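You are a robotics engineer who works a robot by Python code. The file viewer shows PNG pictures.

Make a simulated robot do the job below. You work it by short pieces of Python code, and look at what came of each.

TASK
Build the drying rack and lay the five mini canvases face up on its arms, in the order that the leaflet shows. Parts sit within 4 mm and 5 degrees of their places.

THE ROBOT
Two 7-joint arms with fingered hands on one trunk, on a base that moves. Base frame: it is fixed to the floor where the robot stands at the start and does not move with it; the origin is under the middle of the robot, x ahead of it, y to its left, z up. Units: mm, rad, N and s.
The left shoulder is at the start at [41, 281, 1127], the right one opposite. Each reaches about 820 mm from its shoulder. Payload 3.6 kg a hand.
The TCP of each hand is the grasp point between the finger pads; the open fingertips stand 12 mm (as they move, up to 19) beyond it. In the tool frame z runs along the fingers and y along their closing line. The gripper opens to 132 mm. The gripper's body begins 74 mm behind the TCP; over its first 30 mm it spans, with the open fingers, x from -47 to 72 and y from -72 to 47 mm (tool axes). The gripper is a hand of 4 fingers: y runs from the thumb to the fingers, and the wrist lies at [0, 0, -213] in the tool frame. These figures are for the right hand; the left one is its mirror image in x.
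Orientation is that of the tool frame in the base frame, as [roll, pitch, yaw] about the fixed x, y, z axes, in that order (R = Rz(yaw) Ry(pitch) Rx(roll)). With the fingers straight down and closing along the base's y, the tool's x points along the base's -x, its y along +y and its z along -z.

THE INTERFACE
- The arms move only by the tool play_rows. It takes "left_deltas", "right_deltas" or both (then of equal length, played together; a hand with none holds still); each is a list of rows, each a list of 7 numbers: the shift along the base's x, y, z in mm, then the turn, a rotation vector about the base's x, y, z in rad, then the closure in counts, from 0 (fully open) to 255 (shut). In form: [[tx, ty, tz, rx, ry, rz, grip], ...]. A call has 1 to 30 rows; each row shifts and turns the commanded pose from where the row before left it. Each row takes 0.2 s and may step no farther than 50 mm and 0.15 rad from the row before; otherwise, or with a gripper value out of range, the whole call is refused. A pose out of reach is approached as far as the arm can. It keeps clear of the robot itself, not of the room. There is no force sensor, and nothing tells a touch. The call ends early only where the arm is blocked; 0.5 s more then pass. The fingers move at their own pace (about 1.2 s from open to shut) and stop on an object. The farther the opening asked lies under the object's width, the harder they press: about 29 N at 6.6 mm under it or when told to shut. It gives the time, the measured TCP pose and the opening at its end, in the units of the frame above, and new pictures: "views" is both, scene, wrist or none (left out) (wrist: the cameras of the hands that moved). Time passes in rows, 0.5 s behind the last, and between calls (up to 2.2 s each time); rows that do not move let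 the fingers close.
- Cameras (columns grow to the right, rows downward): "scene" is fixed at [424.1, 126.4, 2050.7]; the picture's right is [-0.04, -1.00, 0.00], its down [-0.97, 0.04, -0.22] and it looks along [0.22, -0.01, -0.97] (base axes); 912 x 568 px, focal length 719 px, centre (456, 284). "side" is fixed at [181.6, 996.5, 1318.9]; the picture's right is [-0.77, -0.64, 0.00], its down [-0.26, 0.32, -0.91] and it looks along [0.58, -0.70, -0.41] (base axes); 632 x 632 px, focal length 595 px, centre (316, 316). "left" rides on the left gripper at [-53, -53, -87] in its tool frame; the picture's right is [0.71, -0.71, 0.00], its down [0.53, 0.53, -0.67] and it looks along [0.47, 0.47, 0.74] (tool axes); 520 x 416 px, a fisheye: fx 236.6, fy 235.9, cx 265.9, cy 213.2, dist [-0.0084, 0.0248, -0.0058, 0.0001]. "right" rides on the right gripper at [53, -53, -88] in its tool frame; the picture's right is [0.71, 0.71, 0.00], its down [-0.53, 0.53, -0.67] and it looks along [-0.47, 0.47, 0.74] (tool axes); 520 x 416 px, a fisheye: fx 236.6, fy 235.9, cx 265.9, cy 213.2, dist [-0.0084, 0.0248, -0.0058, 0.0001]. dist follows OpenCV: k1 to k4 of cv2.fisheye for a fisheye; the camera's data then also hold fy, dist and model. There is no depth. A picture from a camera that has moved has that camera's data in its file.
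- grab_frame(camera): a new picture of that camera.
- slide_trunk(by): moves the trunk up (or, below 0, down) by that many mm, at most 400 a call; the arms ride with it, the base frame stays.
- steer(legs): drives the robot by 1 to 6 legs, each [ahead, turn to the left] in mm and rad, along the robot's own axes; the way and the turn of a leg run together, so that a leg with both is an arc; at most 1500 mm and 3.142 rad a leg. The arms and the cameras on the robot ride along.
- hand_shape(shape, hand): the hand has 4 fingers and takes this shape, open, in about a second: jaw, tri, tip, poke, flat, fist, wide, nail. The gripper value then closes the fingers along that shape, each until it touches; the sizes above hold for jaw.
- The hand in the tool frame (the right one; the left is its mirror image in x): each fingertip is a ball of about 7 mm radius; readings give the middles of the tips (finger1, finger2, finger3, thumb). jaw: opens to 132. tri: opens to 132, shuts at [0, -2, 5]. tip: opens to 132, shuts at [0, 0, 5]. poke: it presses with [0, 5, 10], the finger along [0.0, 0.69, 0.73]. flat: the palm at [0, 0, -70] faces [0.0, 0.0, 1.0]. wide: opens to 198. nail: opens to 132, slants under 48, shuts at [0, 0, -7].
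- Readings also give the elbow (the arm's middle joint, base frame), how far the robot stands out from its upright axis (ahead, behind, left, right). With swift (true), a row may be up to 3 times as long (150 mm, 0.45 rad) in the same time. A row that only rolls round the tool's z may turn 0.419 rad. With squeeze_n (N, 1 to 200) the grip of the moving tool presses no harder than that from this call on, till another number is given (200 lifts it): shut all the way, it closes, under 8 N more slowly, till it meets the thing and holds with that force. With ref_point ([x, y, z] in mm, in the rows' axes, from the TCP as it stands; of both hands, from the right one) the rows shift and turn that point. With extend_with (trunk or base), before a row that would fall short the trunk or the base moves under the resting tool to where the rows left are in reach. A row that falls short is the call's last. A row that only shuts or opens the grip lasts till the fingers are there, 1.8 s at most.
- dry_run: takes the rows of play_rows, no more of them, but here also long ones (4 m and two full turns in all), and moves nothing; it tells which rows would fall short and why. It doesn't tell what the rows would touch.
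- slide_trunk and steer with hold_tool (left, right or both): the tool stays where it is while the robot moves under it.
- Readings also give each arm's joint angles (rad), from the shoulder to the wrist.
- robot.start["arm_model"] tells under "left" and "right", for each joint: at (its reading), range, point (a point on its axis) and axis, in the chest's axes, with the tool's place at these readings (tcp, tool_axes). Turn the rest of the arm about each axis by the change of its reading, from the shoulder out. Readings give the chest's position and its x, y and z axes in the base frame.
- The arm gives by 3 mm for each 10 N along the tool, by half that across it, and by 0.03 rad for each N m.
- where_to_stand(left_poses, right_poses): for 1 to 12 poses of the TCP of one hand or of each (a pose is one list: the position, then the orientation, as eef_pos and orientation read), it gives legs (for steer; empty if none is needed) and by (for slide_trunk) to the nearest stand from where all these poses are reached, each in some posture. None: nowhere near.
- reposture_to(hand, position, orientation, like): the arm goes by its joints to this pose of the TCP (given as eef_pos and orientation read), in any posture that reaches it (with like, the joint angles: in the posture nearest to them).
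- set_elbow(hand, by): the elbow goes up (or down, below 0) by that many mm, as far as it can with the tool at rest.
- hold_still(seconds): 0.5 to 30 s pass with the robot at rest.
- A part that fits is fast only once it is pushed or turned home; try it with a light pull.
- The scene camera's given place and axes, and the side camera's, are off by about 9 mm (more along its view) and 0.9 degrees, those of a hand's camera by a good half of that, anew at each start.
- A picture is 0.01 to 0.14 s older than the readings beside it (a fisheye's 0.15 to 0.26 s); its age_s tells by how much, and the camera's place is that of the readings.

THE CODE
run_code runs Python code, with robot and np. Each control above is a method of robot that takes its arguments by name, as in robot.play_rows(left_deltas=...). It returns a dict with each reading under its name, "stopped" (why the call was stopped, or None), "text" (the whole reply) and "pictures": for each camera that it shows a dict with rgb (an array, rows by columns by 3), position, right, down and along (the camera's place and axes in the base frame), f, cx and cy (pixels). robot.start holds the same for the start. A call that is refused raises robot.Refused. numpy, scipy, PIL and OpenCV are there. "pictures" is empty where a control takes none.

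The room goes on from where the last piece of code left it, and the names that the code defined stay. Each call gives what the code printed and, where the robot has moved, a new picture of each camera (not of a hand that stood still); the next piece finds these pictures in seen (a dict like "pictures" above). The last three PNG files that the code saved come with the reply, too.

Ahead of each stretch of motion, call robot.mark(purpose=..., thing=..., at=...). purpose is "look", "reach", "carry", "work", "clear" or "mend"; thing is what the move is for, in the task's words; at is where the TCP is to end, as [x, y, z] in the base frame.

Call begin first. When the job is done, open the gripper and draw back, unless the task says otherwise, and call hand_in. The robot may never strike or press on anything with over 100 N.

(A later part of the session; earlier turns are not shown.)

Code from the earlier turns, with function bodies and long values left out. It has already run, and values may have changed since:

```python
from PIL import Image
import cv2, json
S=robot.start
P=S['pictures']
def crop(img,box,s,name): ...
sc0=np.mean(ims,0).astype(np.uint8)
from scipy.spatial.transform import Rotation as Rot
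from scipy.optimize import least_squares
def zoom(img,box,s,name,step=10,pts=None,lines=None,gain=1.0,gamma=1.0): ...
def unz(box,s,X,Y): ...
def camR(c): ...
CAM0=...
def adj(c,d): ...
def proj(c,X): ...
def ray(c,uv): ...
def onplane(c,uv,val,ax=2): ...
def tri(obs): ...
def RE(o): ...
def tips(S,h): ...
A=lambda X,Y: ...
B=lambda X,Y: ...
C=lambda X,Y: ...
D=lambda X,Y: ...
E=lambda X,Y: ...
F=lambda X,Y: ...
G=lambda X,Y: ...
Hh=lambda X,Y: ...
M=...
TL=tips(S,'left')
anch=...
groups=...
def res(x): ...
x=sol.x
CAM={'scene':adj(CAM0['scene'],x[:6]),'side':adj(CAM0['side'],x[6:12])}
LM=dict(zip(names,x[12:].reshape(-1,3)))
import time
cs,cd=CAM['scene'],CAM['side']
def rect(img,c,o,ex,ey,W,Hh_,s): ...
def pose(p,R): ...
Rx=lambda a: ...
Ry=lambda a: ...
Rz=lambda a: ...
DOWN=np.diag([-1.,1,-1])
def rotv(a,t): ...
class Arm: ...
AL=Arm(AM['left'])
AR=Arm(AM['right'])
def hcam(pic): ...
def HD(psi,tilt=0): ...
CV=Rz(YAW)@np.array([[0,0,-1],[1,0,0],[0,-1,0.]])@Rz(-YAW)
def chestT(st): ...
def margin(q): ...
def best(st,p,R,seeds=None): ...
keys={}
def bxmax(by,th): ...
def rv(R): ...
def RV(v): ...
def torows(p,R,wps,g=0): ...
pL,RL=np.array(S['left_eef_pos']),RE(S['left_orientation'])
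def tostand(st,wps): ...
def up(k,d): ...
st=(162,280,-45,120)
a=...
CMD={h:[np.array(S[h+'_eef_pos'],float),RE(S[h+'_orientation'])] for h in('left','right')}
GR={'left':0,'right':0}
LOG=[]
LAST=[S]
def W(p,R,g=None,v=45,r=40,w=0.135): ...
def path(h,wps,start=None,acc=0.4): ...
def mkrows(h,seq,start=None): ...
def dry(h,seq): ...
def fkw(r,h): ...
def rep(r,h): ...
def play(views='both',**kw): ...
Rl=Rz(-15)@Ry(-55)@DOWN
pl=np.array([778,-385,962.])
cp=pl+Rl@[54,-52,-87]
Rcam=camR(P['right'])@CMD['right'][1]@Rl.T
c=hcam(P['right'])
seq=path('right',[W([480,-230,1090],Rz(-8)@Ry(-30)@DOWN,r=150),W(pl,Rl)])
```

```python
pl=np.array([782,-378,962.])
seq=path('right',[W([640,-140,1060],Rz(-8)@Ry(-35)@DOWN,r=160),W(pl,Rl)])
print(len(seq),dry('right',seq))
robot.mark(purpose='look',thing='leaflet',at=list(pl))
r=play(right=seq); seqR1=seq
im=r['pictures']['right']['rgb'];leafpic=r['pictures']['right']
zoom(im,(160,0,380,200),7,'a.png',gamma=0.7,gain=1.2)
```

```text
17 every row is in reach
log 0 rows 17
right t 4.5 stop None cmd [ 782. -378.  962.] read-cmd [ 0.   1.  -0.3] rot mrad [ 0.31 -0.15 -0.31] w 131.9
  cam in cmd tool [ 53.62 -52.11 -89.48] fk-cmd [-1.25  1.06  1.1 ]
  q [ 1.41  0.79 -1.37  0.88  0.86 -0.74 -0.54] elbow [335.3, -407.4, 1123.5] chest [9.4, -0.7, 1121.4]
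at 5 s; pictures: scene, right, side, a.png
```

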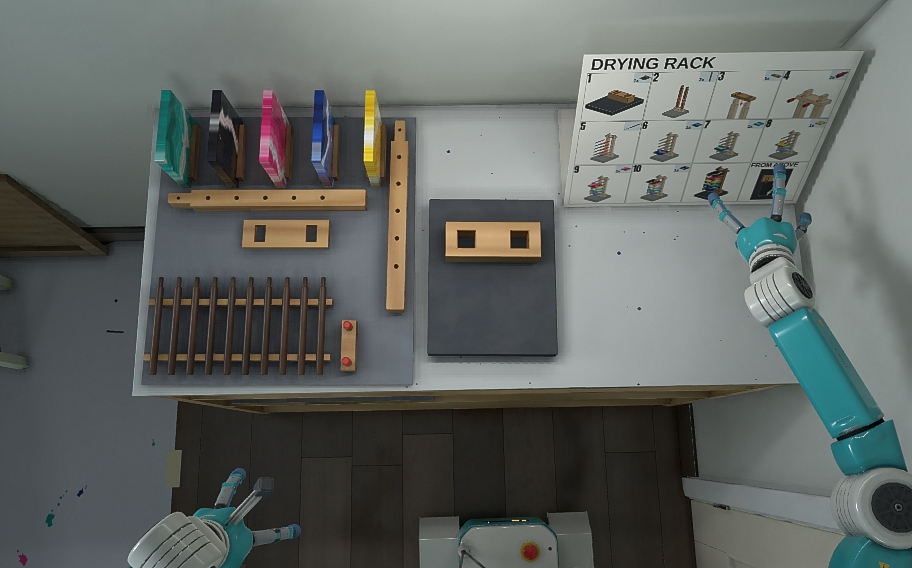

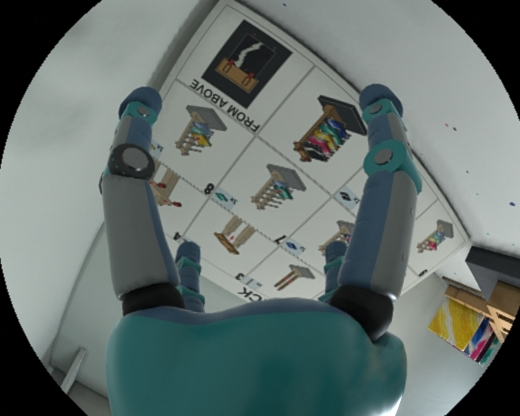

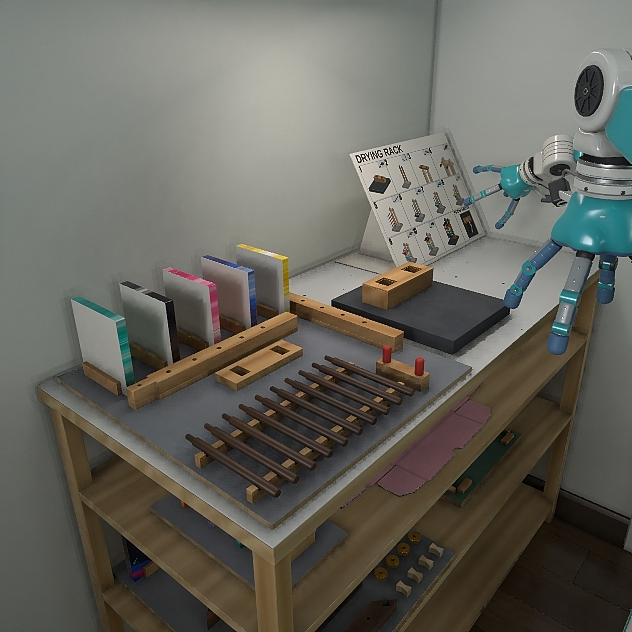

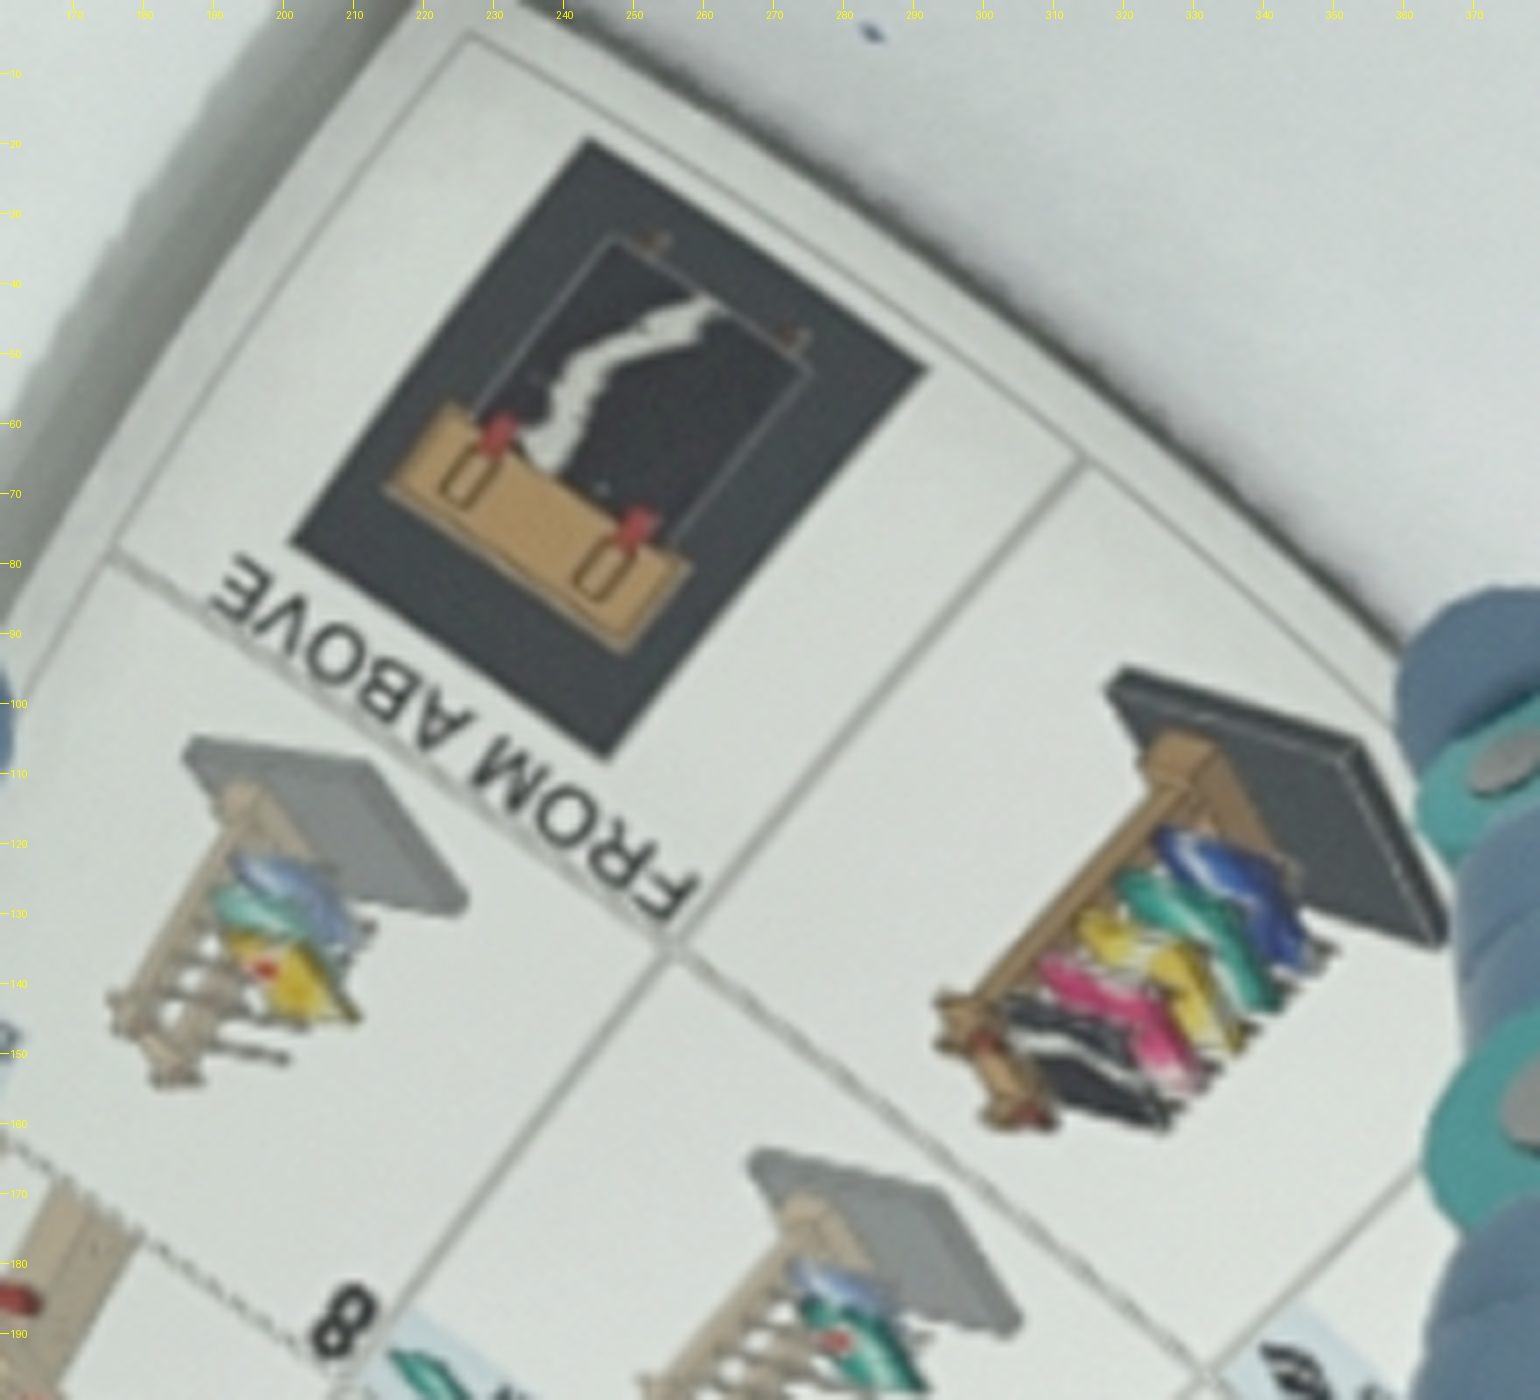

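```python
def avg(cam,n=6):
    fr=[robot.grab_frame(camera=cam)['pictures'][cam] for i in range(n)]
    p=dict(fr[-1]);p['rgb']=np.mean([f['rgb'] for f in fr],0).round().astype(np.uint8);return p
lp=avg('right');print(lp['position'],leafpic['position'])
c=hcam(lp)
Z=lambda X,Y:unz((160,0),7,X,Y)
cor=[Z(607,764),Z(288,542),Z(587,136),Z(932,369)]  # far-left, far-right, near-right, near-left
nrm=np.array([(lambda d:d[:2]/d[2])(c['R']@ray(c,u)) for u in cor],np.float32)
Hm=cv2.getPerspectiveTransform(np.float32([[0,0],[220,0],[220,275],[0,275]]),nrm)
u,v=np.meshgrid(np.arange(-30,250,.25),np.arange(-30,305,.25))
q=np.stack([u,v,np.ones_like(u)],-1)@Hm.T
pp=proj(c,c['p']+(q/q[...,2:])@c['R']).astype(np.float32)
o=cv2.remap(lp['rgb'],pp[...,0],pp[...,1],cv2.INTER_CUBIC)
Image.fromarray((255*np.clip(1.5*(o/255)**0.7,0,1)).astype(np.uint8)).save('a.png')
g=o.astype(float).mean(2)
def prof(u0,u1,v0,v1,ax):
    s=g[int((v0+30)*4):int((v1+30)*4),int((u0+30)*4):int((u1+30)*4)].mean(ax)
    return [(round((v0 if ax==1 else u0)+i/4,1),round(s[i],1)) for i in range(0,len(s),4)]
print(prof(78,100,228,248,1));print(prof(125,145,228,248,1))
sc1=avg('scene')['rgb'];sd1=avg('side')['rgb']
TR1=tips(r,'right')
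zoom(sc1,(695,150,825,250),8,'b.png',pts=proj(cs,TR1),gamma=0.8)
zoom(sd1,(450,150,550,240),9,'c.png',pts=proj(cd,TR1),gamma=0.8)
```

```text
[ 668.  -401.4  969.4] [ 668.  -401.4  969.4]
[(228.0, np.float64(25.4)), (229.0, np.float64(25.5)), (230.0, np.float64(25.9)), (231.0, np.float64(27.2)), (232.0, np.float64(29.4)), (233.0, np.float64(32.7)), (234.0, np.float64(36.5)), (235.0, np.float64(40.4)), (236.0, np.float64(43.5)), (237.0, np.float64(44.8)), (238.0, np.float64(44.2)), (239.0, np.float64(41.8)), (240.0, np.float64(38.7)), (241.0, np.float64(35.7)), (242.0, np.float64(33.7)), (243.0, np.float64(32.5)), (244.0, np.float64(32.4)), (245.0, np.float64(32.6)), (246.0, np.float64(32.8)), (247.0, np.float64(33.0))]
[(228.0, np.float64(25.5)), (229.0, np.float64(25.3)), (230.0, np.float64(25.6)), (231.0, np.float64(26.7)), (232.0, np.float64(28.6)), (233.0, np.float64(31.4)), (234.0, np.float64(34.7)), (235.0, np.float64(38.1)), (236.0, np.float64(41.0)), (237.0, np.float64(42.5)), (238.0, np.float64(42.6)), (239.0, np.float64(41.3)), (240.0, np.float64(39.1)), (241.0, np.float64(36.8)), (242.0, np.float64(34.8)), (243.0, np.float64(33.4)), (244.0, np.float64(32.7)), (245.0, np.float64(32.6)), (246.0, np.float64(32.8)), (247.0, np.float64(32.9))]
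at 5 s; pictures: a.png, b.png, c.png
```

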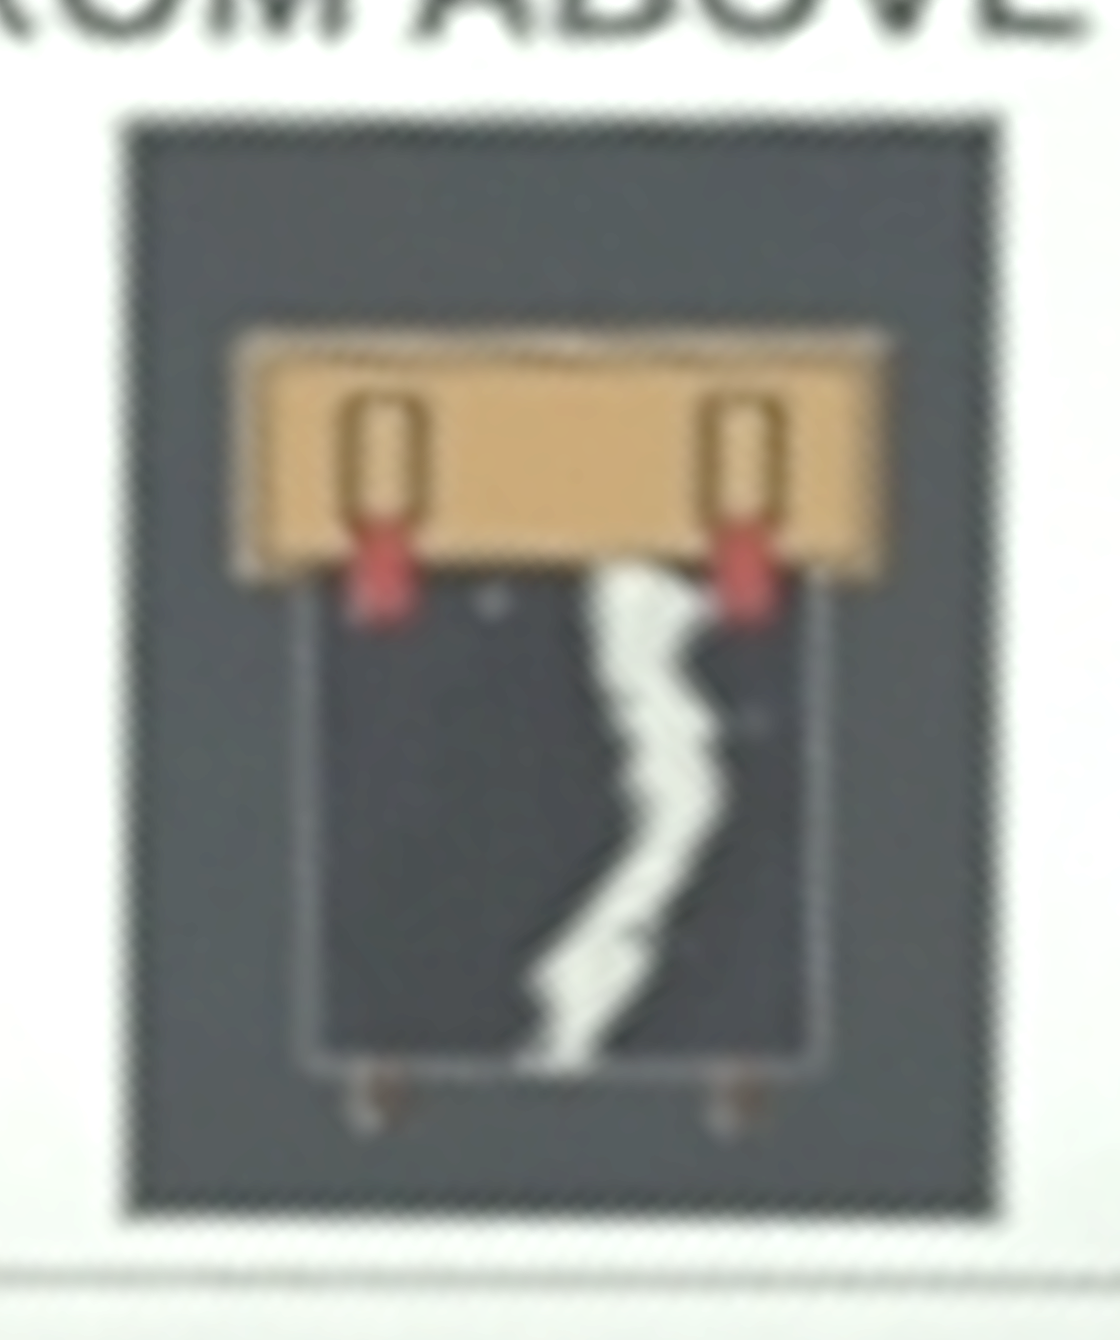

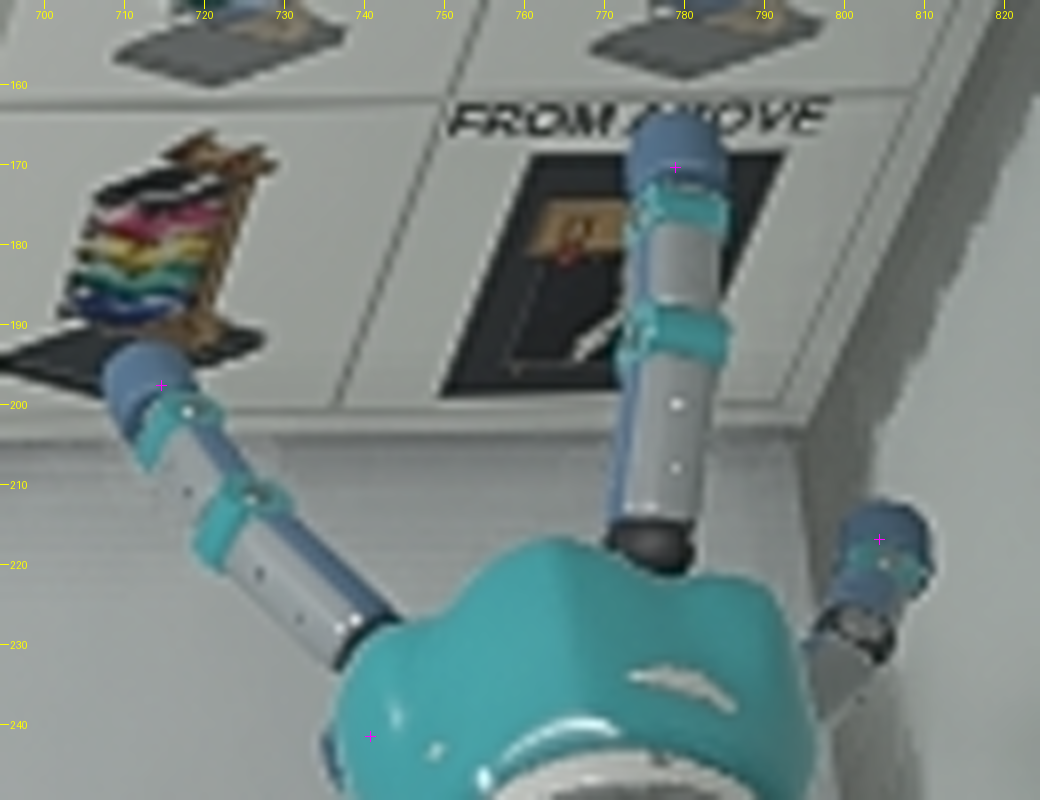

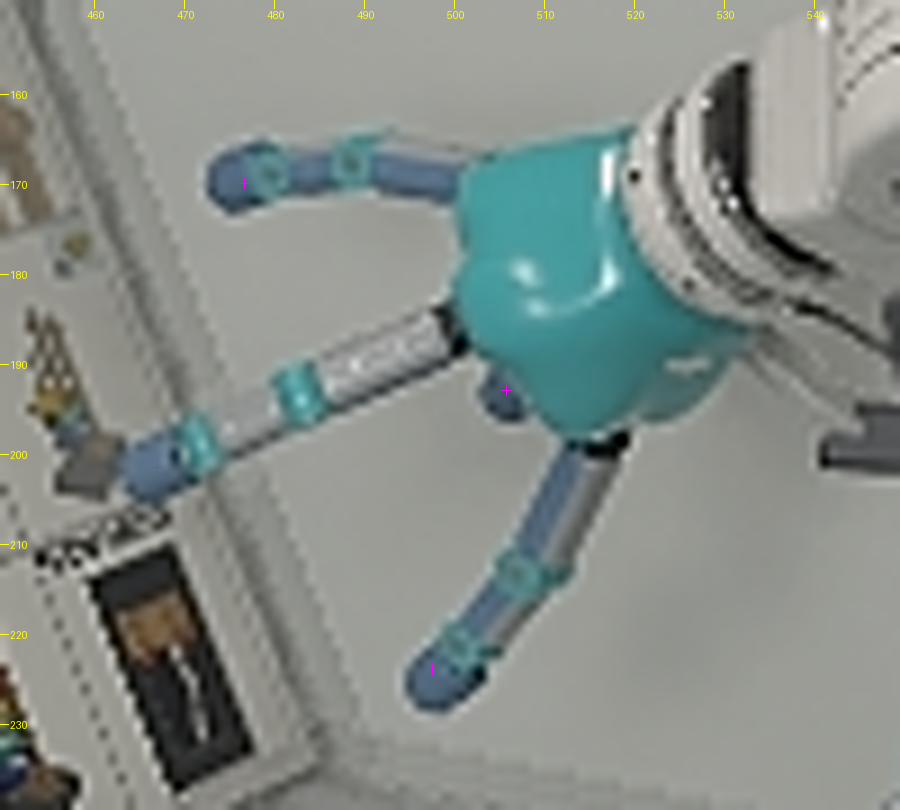

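```python
c=hcam(P['left'])
for n,uv in dict(bin=(472,190),leg1=(284,276),leg2=(234,300),cab=(472,248),crate=(75,137),corner=(45,205),shelfleg=(198,61)).items(): print(n,onplane(c,uv,0).round())
anch+=[('scene',TR1[2],unz((695,150),8,676,160)),('scene',TR1[1],unz((695,150),8,148,385)),('scene',TR1[3],unz((695,150),8,886,543)),
 ('side',TR1[2],unz((450,150),9,238,183)),('side',TR1[1],unz((450,150),9,150,472)),('side',TR1[0],unz((450,150),9,436,679))]
pk=np.array([400,-125,1070.])
seq=path('right',[W([640,-150,1040],Rz(-8)@Ry(-35)@DOWN,r=160),W(pk,Ry(-10)@DOWN)])
print(len(seq),dry('right',seq))
robot.mark(purpose='clear',thing='leaflet',at=list(pk))
r=play(right=seq)
```

```text
bin [-1335.  -243.     0.]
leg1 [-1004.  1510.     0.]
leg2 [-998. 2209.    0.]
cab [-2312.  -142.     0.]
crate [ 960. 1487.    0.]
corner [1107. 2418.   -0.]
shelfleg [543. 642.   0.]
13 every row is in reach
log 1 rows 13
right t 8.2 stop None cmd [ 400. -125. 1070.] read-cmd [-1.5  0.8  0.2] rot mrad [-1.57  3.53  1.32] w 131.9
  cam in cmd tool [ 54.33 -50.8  -88.68] fk-cmd [-2.06  0.75  1.64]
  q [ 1.73  0.9  -1.11  2.    1.75 -1.69 -0.07] elbow [319.0, -407.2, 1236.4] chest [8.9, -0.7, 1122.7]
at 8 s; pictures: scene, right, side
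```

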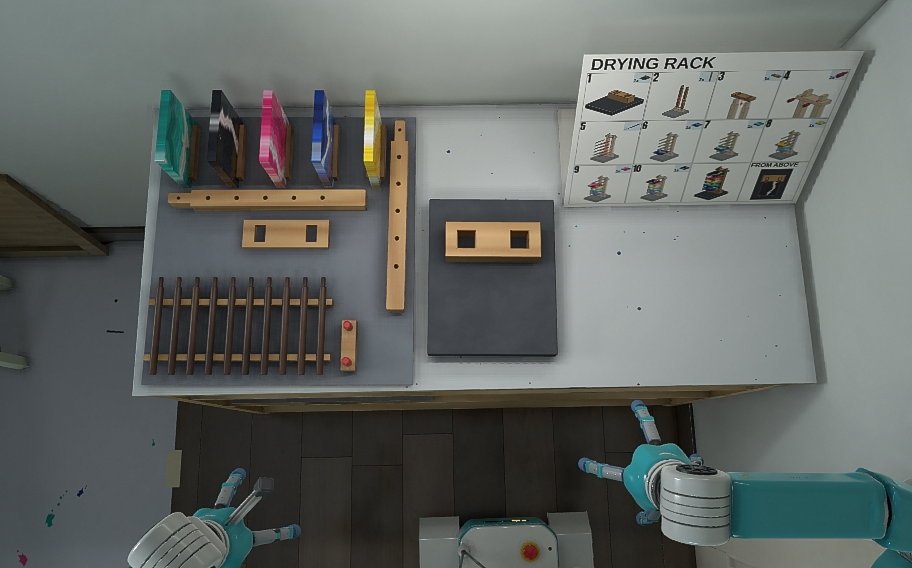

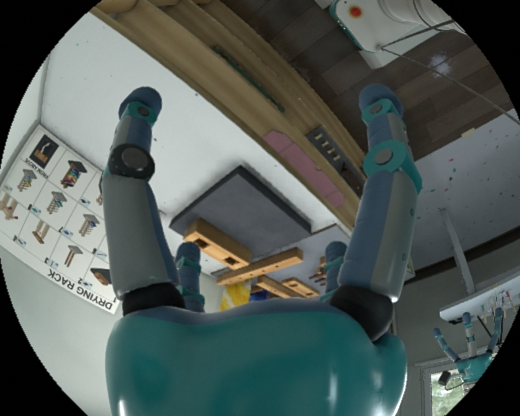

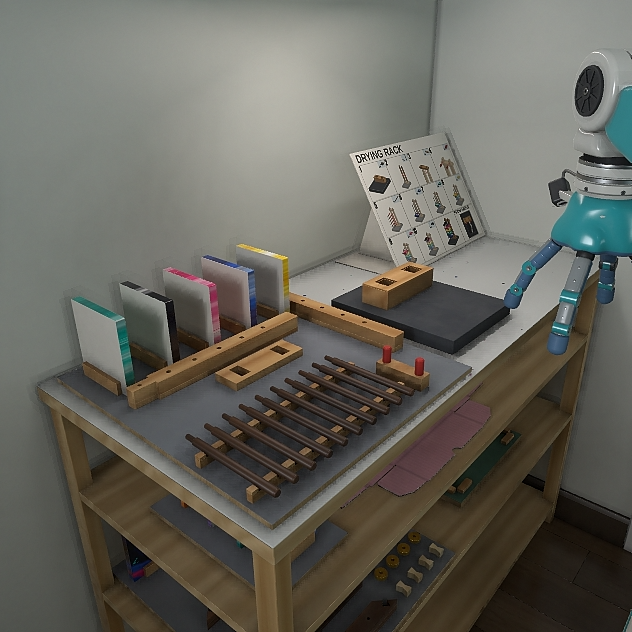

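```python
robot.mark(purpose='reach',thing='post',at=[770,213,850])
tx,ty=158+1.5,280+0.8;a=np.arctan2(ty,tx)
r=robot.steer(legs=[[0,float(a)],[float(np.hypot(tx,ty)),0],[0,float(-a-np.radians(45))]])
print(r['text'])
if not r['stopped']:
    r=robot.slide_trunk(by=120);print(r['text'])
```

```text
clock: 17.5
left_eef_pos: [709.9, 387.0, 1061.4]
left_orientation: [3.14, -0.002, 2.375]
left_gripper_width: 132.0
left_shape: jaw
left_fingertips: [[-72.7, 0.0, 5.2], [0.2, 72.4, 4.7], [73.5, 0.5, 5.1], [0.1, -73.0, 4.4]]
left_joint angles: [0.698, 1.641, -0.176, 2.112, -1.223, 1.89, -0.794]
left_elbow: [675.5, 659.2, 1176.9]
right_eef_pos: [388.7, -49.9, 1070.1]
right_orientation: [-3.139, 0.175, 2.376]
right_gripper_width: 132.0
right_shape: jaw
right_fingertips: [[71.7, 0.4, 4.5], [0.1, 71.9, 5.0], [-72.3, -0.2, 4.0], [-0.2, -73.3, 6.1]]
right_joint angles: [1.73, 0.901, -1.105, 2.005, 1.756, -1.693, -0.073]
right_elbow: [139.0, -199.2, 1233.6]
trunk travel left (down, up): [-400.0, 275.0]
robot x, y, heading: [186.1, 316.9, -0.761]
stands out: [479.0, 259.0, 650.0, 469.0]
chest position: [194.7, 309.2, 1122.9]
chest axes: [[0.7204, -0.6925, -0.0391], [0.693, 0.7209, -0.0001], [0.0282, -0.027, 0.9992]]
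clock: 19.6
left_eef_pos: [710.8, 386.9, 1180.8]
left_orientation: [3.14, -0.002, 2.375]
left_gripper_width: 132.0
left_shape: jaw
left_fingertips: [[-72.7, 0.0, 5.2], [0.2, 72.4, 4.7], [73.5, 0.5, 5.1], [0.1, -73.0, 4.4]]
left_joint angles: [0.721, 1.597, -0.222, 2.094, -1.25, 1.913, -0.791]
left_elbow: [676.2, 653.8, 1288.9]
right_eef_pos: [390.5, -49.8, 1189.5]
right_orientation: [-3.139, 0.173, 2.376]
right_gripper_width: 132.0
right_shape: jaw
right_fingertips: [[71.7, 0.4, 4.5], [0.1, 71.9, 5.0], [-72.3, -0.2, 4.0], [-0.2, -73.3, 6.1]]
right_joint angles: [1.562, 0.813, -0.932, 1.977, 1.667, -1.843, -0.073]
right_elbow: [145.5, -195.6, 1314.5]
trunk travel left (down, up): [-520.0, 155.0]
robot x, y, heading: [186.2, 316.9, -0.761]
stands out: [479.0, 260.0, 647.0, 465.0]
chest position: [191.2, 315.0, 1242.2]
chest axes: [[0.721, -0.6929, -0.0082], [0.693, 0.721, -0.0001], [0.006, -0.0055, 1.0]]
at 20 s; pictures: scene, right, left, side
```

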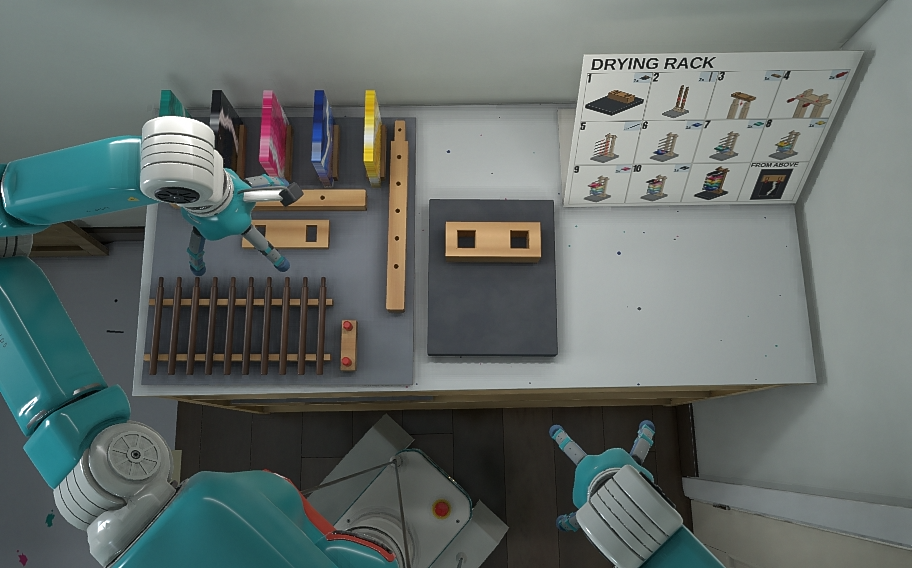

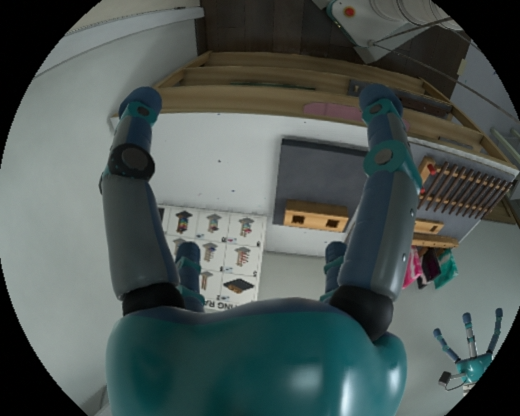

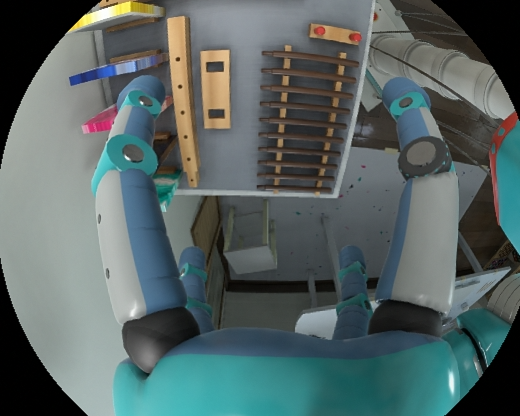

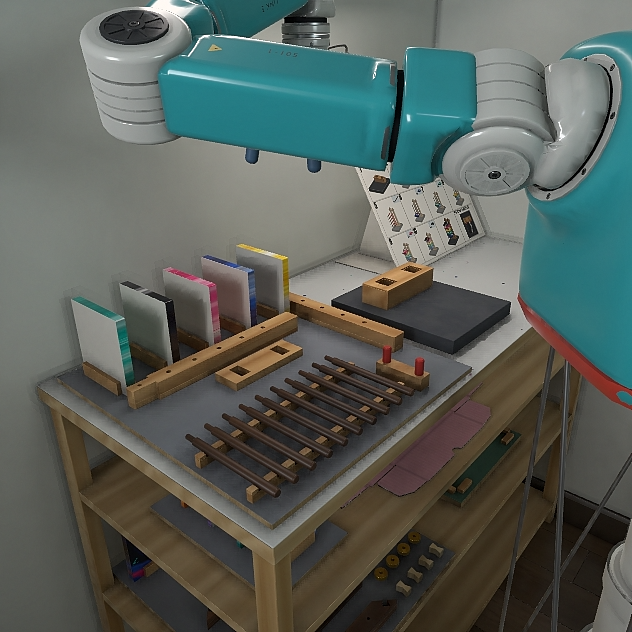

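```python
for h in CMD: CMD[h]=[np.array(r[h+'_eef_pos'],float),RE(r[h+'_orientation'])]
LAST[0]=r;r20=r
sc2=avg('scene')['rgb'];sd2=avg('side')['rgb']
print(cv2.phaseCorrelate(sc0[200:400,400:600].mean(2),sc2[200:400,400:600].mean(2)), onplane(cs,(386,415),200))
lp=avg('left');c=hcam(lp)
RC0=camR(P['left'])@RE(S['left_orientation']);print(RC0,camR(lp)@CMD['left'][1],(c['p']-CMD['left'][0])@CMD['left'][1])
ks=[k for k in LM if k[:2] in('p1','ca','pe','ma')]
zoom(lp['rgb'],(150,0,390,210),7,'a.png',pts=proj(c,np.array([LM[k] for k in ks])),gamma=0.8)
print(robot.dry_run(left_deltas=[[40,0,0,0,0,0,0]])['text'],tips(r,'left'))
TL2=tips(r,'left');TR2=tips(r,'right')
zoom(sc2,(180,220,310,290),8,'b.png',pts=proj(cs,TL2),gamma=0.8)
zoom(sd2,(230,130,340,185),8,'c.png',pts=proj(cd,TL2),gamma=0.8)
```

```text
((-0.0008188015660266501, 0.007877673461877066), 0.9713112813438666) [507.33 294.21 200.  ]
[[ 0.71 -0.71  0.  ]
 [ 0.53  0.53 -0.67]
 [ 0.47  0.47  0.74]] [[ 0.71 -0.71 -0.  ]
 [ 0.53  0.53 -0.67]
 [ 0.47  0.47  0.74]] [-53.05 -54.12 -86.39]
every row is in reach
left fingertips at the last pose, as now bent (base frame): [[802.0, 337.0, 1178.0], [800.0, 440.0, 1178.0], [697.0, 438.0, 1178.0], [699.0, 335.0, 1178.0]] [[ 763.16  336.48 1175.45]
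 [ 760.88  439.2  1176.22]
 [ 658.2   438.26 1175.85]
 [ 660.09  334.4  1176.28]]
at 20 s; pictures: scene, side, a.png, b.png, c.png
```

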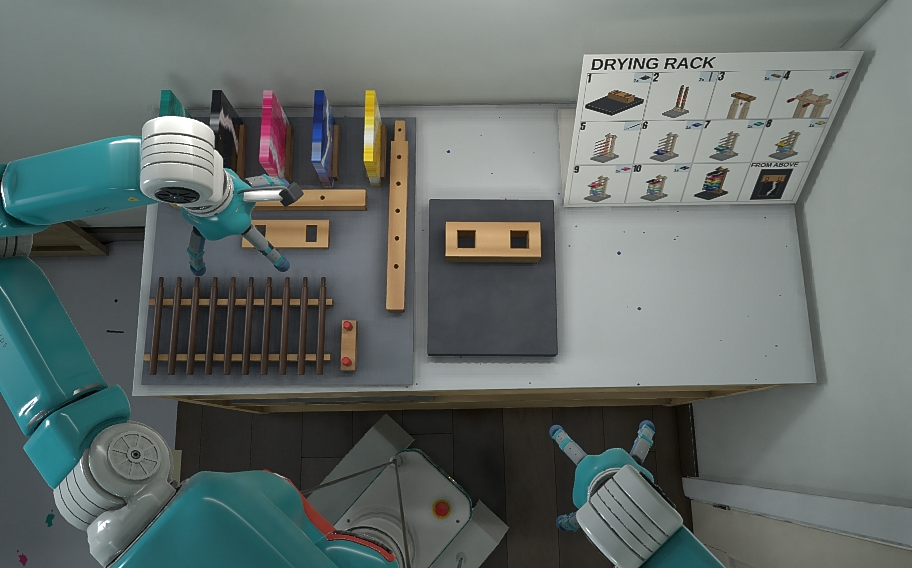

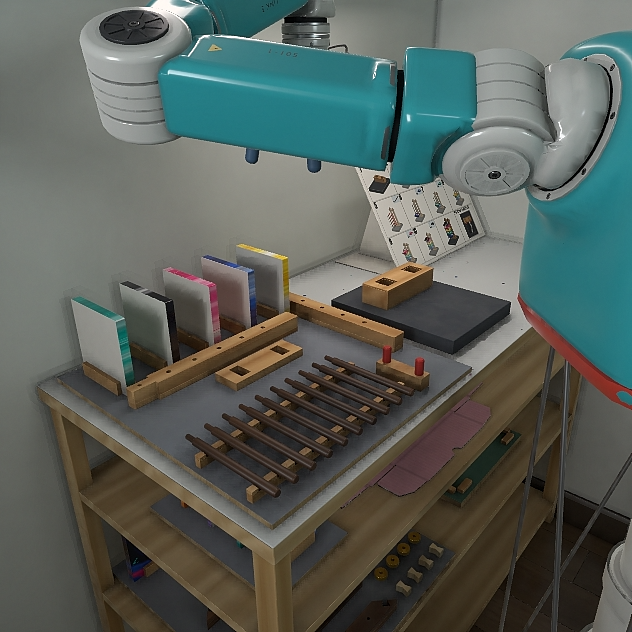

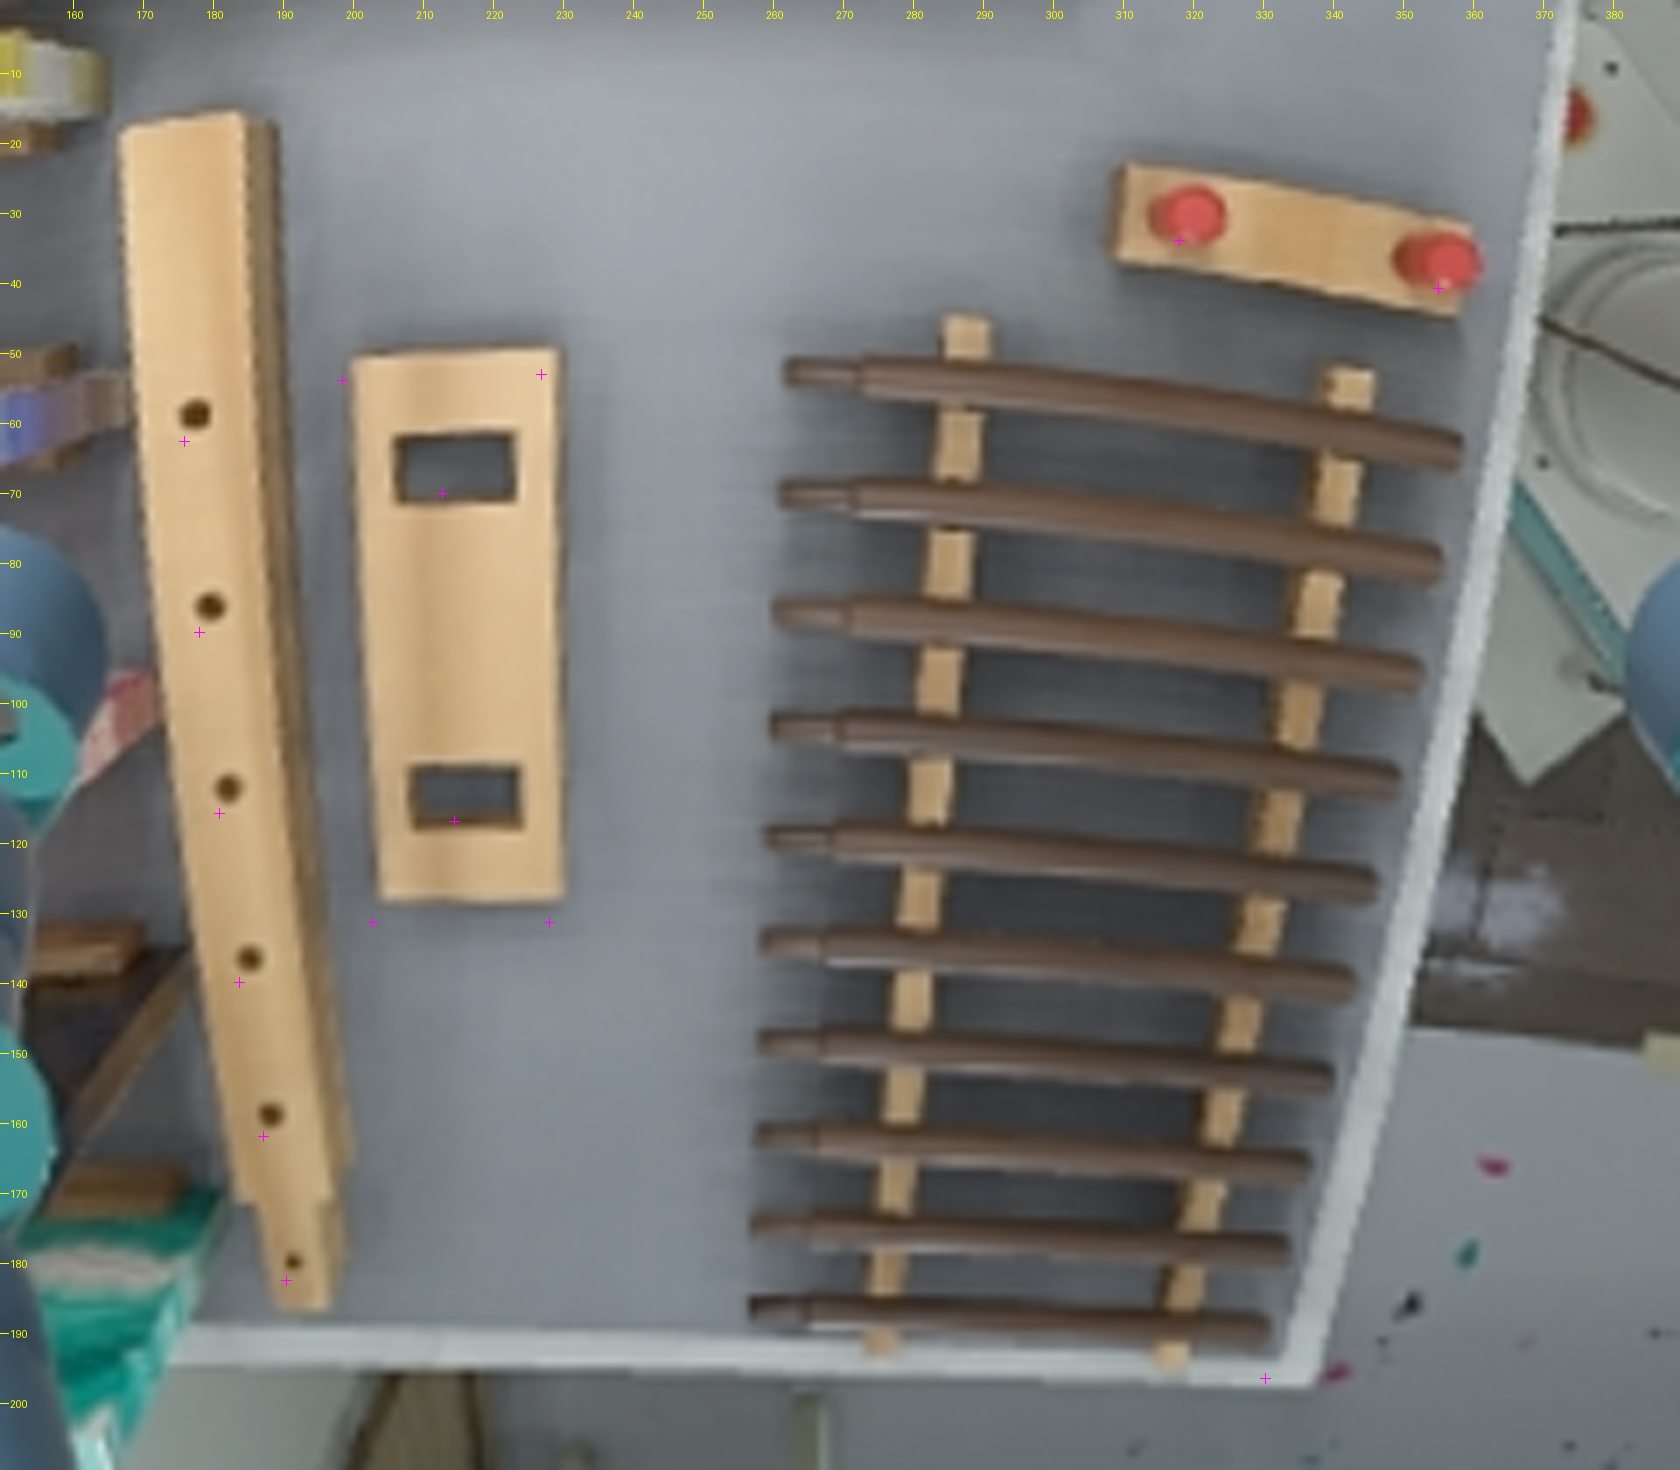

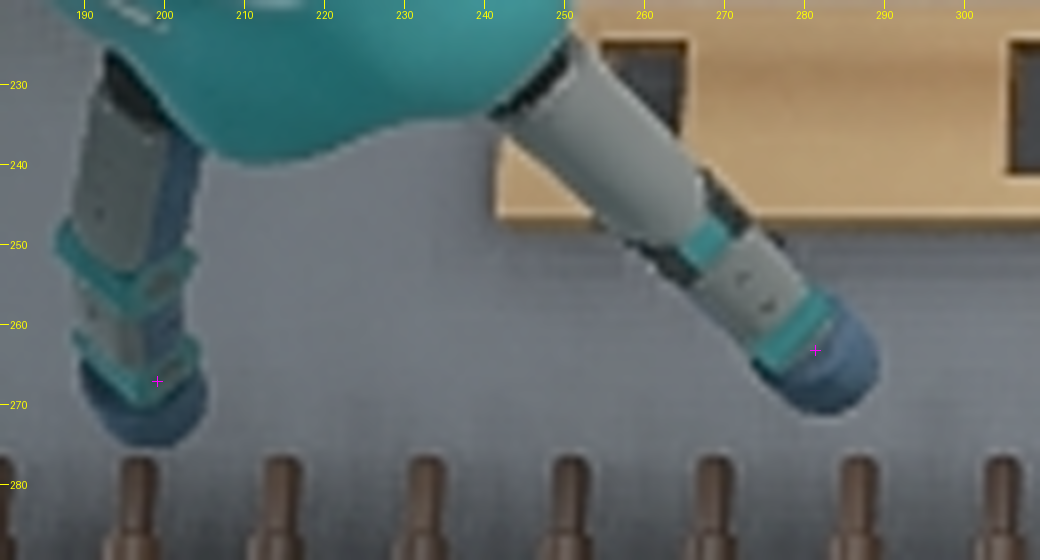

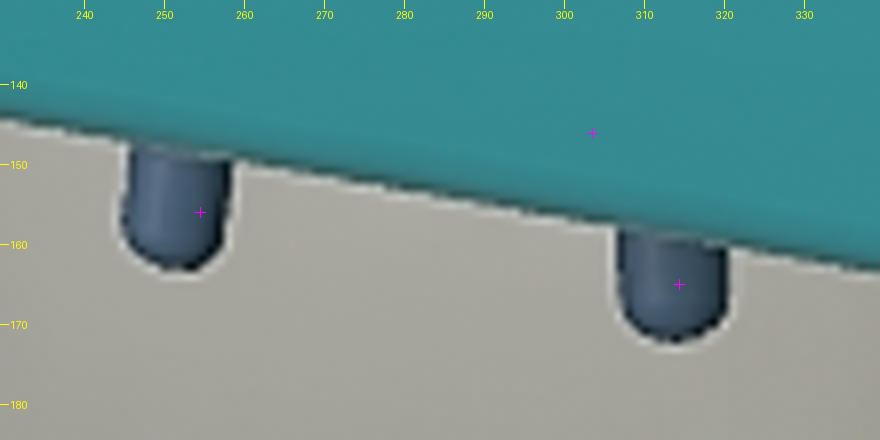

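```python
from scipy.ndimage import map_coordinates,gaussian_filter1d
from scipy.sparse import lil_matrix
def samp(img,c,X):
    uv=proj(c,X);g=img if img.ndim==2 else img.astype(float).mean(2)
    return map_coordinates(g,[uv[...,1],uv[...,0]],order=1,mode='nearest')
def blob(img,c,X,e1,e2,rad,dark=True,it=4):
    """centre of a round dark spot on the plane (e1,e2) near X; returns pixel"""
    X=np.array(X,float);t=np.arange(-rad,rad+.01,rad/24);u,v=np.meshgrid(t,t);rr=np.hypot(u,v)
    for i in range(it):
        g=samp(img,c,X+u[...,None]*e1+v[...,None]*e2)
        if not dark:g=-g
        bg=np.median(g[(rr>0.85*rad)&(rr<=rad)]);lo=np.percentile(g[rr<=rad],3)
        w=np.clip(((bg-g)/(bg-lo+1e-6)-0.25)/0.4,0,1)*(rr<=rad)
        X=X+(w*u).sum()/w.sum()*e1+(w*v).sum()/w.sum()*e2
    return proj(c,X)
def edge(img,c,X,en,et,half,span=3,sign=0):
    """offset along en of the strongest edge near X, averaged over +-half along et"""
    s=np.arange(-span-1,span+1.01,0.1);t=np.linspace(-half,half,21)
    g=samp(img,c,X+s[:,None,None]*en+t[None,:,None]*et).mean(1);d=np.gradient(gaussian_filter1d(g,3))
    d=np.abs(d) if sign==0 else d*sign
    m=np.abs(s)<=span;i=np.argmax(np.where(m,d,-1e9));a=b=i
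    while a>0 and d[a-1]>0.4*d[i]:a-=1
    while b<len(s)-1 and d[b+1]>0.4*d[i]:b+=1
    w=d[a:b+1]-0.4*d[i];return float((s[a:b+1]*w).sum()/(w.sum()+1e-9))
def rectc(img,c,X,e1,e2,a,b,sign,span=3):
    o=[edge(img,c,X+s*a*e1,s*e1,e2,b*0.6,span,sign) for s in(1,-1)]+[edge(img,c,X+s*b*e2,s*e2,e1,a*0.6,span,sign) for s in(1,-1)]
    return proj(c,X+(o[0]-o[1])/2*e1+(o[2]-o[3])/2*e2),(2*a+o[0]+o[1],2*b+o[2]+o[3])
u_,_,vt_=np.linalg.svd(np.array([[.7071,-.7071,0],[.4728*0+.5255,.5255,-.6691],[.4731,.4731,.7431]]));RCN=u_@vt_
print(1000*rv(RCN@RC0.T))
PCN=np.array([-53,-53,-87.5])
ST={}   # stops of the left hand: readings and command
def addstop(k,r,free=True):
    ST[k]=dict(pr=np.array(r['left_eef_pos'],float),Rr=RE(r['left_orientation']),pc=CMD['left'][0].copy(),Rc=CMD['left'][1].copy(),free=free,tips=np.array(r['left_fingertips']),r=r)
    ST[k]['p']=ST[k]['pr'];ST[k]['R']=ST[k]['Rr']
HE=np.zeros(6);BB=np.zeros(6)
def lcam_at(p,R,he=None):
    he=HE if he is None else he
    return dict(p=p+R@(PCN+he[:3]),R=RCN@RV(he[3:]).T@R.T,f=236.6,fy=235.9,cx=265.4,cy=212.7,dist=np.array([-0.0084,0.0248,-0.0058,0.0001]))
def lcam(k): return lcam_at(ST[k]['p'],ST[k]['R'])
addstop('s0',S,False);addstop('s1',r20);ST['s0']['img']=P['left']['rgb'];ST['s1']['img']=lp['rgb']
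OBS=[]  # (camera, landmark, uv, sigma)
for k,(a,b) in M.items(): OBS+=[('scene',k,a,0.4),('side',k,b,0.4)]
TIPO=[('scene','s0',0,Hh(196,97),1.2),('scene','s0',3,Hh(418,322),1.2),('side','s0',0,G(113,750),1),('side','s0',1,G(338,972),1),('side','s0',3,G(577,728),1),
 ('scene','s1',2,unz((180,220),8,146,386),.7),('scene','s1',3,unz((180,220),8,822,358),.7),('side','s1',1,unz((230,130),8,174,218),.7),('side','s1',2,unz((230,130),8,672,288),.7)]
ANCH=[a for a in anch if not any(np.allclose(a[1],t) for t in TL)]
L1=lambda X,Y:unz((150,0),7,X,Y)
for k,p in dict(p1h5=(195,415),p1h4=(210,607),p1h3=(228,788),p1h2=(249,959),p1h1=(270,1115),p1h0=(293,1262),capHR=(455,469),capHL=(466,797),capFR=(351,356),capNR=(559,346),capFL=(380,902),capNL=(565,900),peg1=(1193,215),peg2=(1453,262)).items():
    OBS.append(('s1',k,L1(*p),0.4))
GROUPS=[list(g) for g in groups];DIST=[];LPRI=[]
XC=np.r_[x[:12]];VO=np.array([1.5,0.])
def vtip(t,vo): 
    n=np.r_[t[:2]/np.linalg.norm(t[:2]),0];return t+n*vo[0]+[0,0,vo[1]]
def BA(verbose=True):
    global XC,HE,BB,VO,CAM,cs,cd
    ks=list(ST);ns=list(LM);ix={n:i for i,n in enumerate(ns)};o=26;o2=o+6*len(ks)
    byc={}
    for c,n,uv,s in OBS: byc.setdefault(c,[]).append((ix[n],uv,s))
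    byc={c:(np.array([a[0] for a in v]),np.array([a[1] for a in v]),np.array([a[2] for a in v])[:,None]) for c,v in byc.items()}
    gi=[[ix[k] for k in g] for g in GROUPS]
    def unpack(x):
        cams={'scene':adj(CAM0['scene'],x[:6]),'side':adj(CAM0['side'],x[6:12])};ps={}
        for i,k in enumerate(ks):
            d=x[o+6*i:o+6*i+6];ps[k]=(ST[k]['pr']+d[:3],RV(d[3:])@ST[k]['Rr']);cams[k]=lcam_at(*ps[k],x[12:18])
        return cams,ps,x[o2:].reshape(-1,3)
    def res(x):
        cams,ps,X=unpack(x);r=[]
        for c,(ii,uv,s) in byc.items(): r.append(((proj(cams[c],X[ii])-uv)/s).ravel())
        for c,k,i,uv,s in TIPO: r.append((proj(cams[c],ps[k][0]+ps[k][1]@vtip(ST[k]['tips'][i],x[24:26]))-uv)/s)
        for c,T,uv in ANCH: r.append((proj(cams[c],T)-uv)/1.5)
        for g in gi: r.append((X[g,2]-X[g,2].mean())/0.1)
        for a,b,d,s in DIST: r.append([(np.linalg.norm(X[ix[a]]-X[ix[b]])-d)/s])
        for f in LPRI: r.append(np.atleast_1d(f(lambda n:X[ix[n]],ps)))
        for i in(0,6): r+= [x[i:i+3]/7,x[i+3:i+6]/0.01]
        r+=[x[12:15]/4,x[15:18]/0.007,x[18:21]/2,x[21:24]/0.004,(x[24:26]-[1.5,0])/1.0]
        for i,k in enumerate(ks):
            d=x[o+6*i:o+6*i+6];r+=[d[:3]/0.9,d[3:]/0.002]
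            if ST[k]['free']: r+=[(ps[k][0]-ST[k]['pc']-x[18:21])/0.5,(rv(ST[k]['Rc'].T@ps[k][1])-x[21:24])/0.003]
        return np.concatenate(r)
    x0=np.r_[XC,HE,BB,VO,np.concatenate([np.r_[ST[k]['p']-ST[k]['pr'],rv(ST[k]['R']@ST[k]['Rr'].T)] for k in ks]),np.array([LM[n] for n in ns]).ravel()]
    sol=least_squares(res,x0,x_scale='jac',loss='soft_l1',f_scale=2,max_nfev=12);x=sol.x
    cams,ps,X=unpack(x);XC=x[:12];HE=x[12:18];BB=x[18:24];VO=x[24:26];cs,cd=cams['scene'],cams['side'];CAM={'scene':cs,'side':cd}
    for k in ks: ST[k]['p'],ST[k]['R']=ps[k]
    for n in ns: LM[n]=X[ix[n]]
    sd=np.sqrt(np.diag(np.linalg.inv(sol.jac.T@sol.jac)));BA.sd={n:sd[o2+3*ix[n]:o2+3*ix[n]+3] for n in ns}
    if verbose:
        print('cost',round(sol.cost,1),'n',len(sol.fun)-len(x),'HE',HE[:3],1000*HE[3:],'sd',sd[12:15],'BB',BB[:3],1000*BB[3:],'VO',VO)
        for c,n,uv,s in OBS:
            e=proj(cams[c],LM[n])-uv
            if np.abs(e).max()>2.5*s: print('  out',c,n,e)
        for c,k,i,uv,s in TIPO:
            e=proj(cams[c],ps[k][0]+ps[k][1]@vtip(ST[k]['tips'][i],VO))-uv
            if np.abs(e).max()>2*s: print('  tip',c,k,i,e)
def show(*ns):
    for n in ns: print(n,LM[n],'+-',BA.sd[n])
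t=time.time();BA();print(time.time()-t);show('sockL','sockR','p2h5','p2h2','p1h5','p1h1')
c=lcam('s1');zoom(ST['s0']['img'],(100,60,440,330),5,'a.png',pts=proj(lcam('s0'),ST['s0']['p']+np.array([vtip(t,VO) for t in ST['s0']['tips']])@ST['s0']['R'].T),gamma=0.7)
```

```text
[ 2.34 -0.15 -0.78]
cost 26.4 n 154 HE [1.69 3.89 0.31] [-0.39  0.3   1.17] sd [2.33 2.1  1.44] BB [ 0.16 -0.05 -0.16] [0.05 0.04 0.03] VO [ 1.95 -0.05]
1.2012698650360107
sockL [768.31  91.84 887.85] +- [1.09 1.03 1.42]
sockR [765.45   2.07 887.84] +- [1.1  1.09 1.42]
p2h5 [732.5  213.83 857.28] +- [1.06 1.   1.43]
p2h2 [882.75 207.7  857.28] +- [1.29 1.09 1.43]
p1h5 [860.77 341.27 857.28] +- [1.25 1.05 1.43]
p1h1 [866.52 542.16 857.27] +- [1.39 1.26 1.43]
at 20 s; pictures: a.png
```

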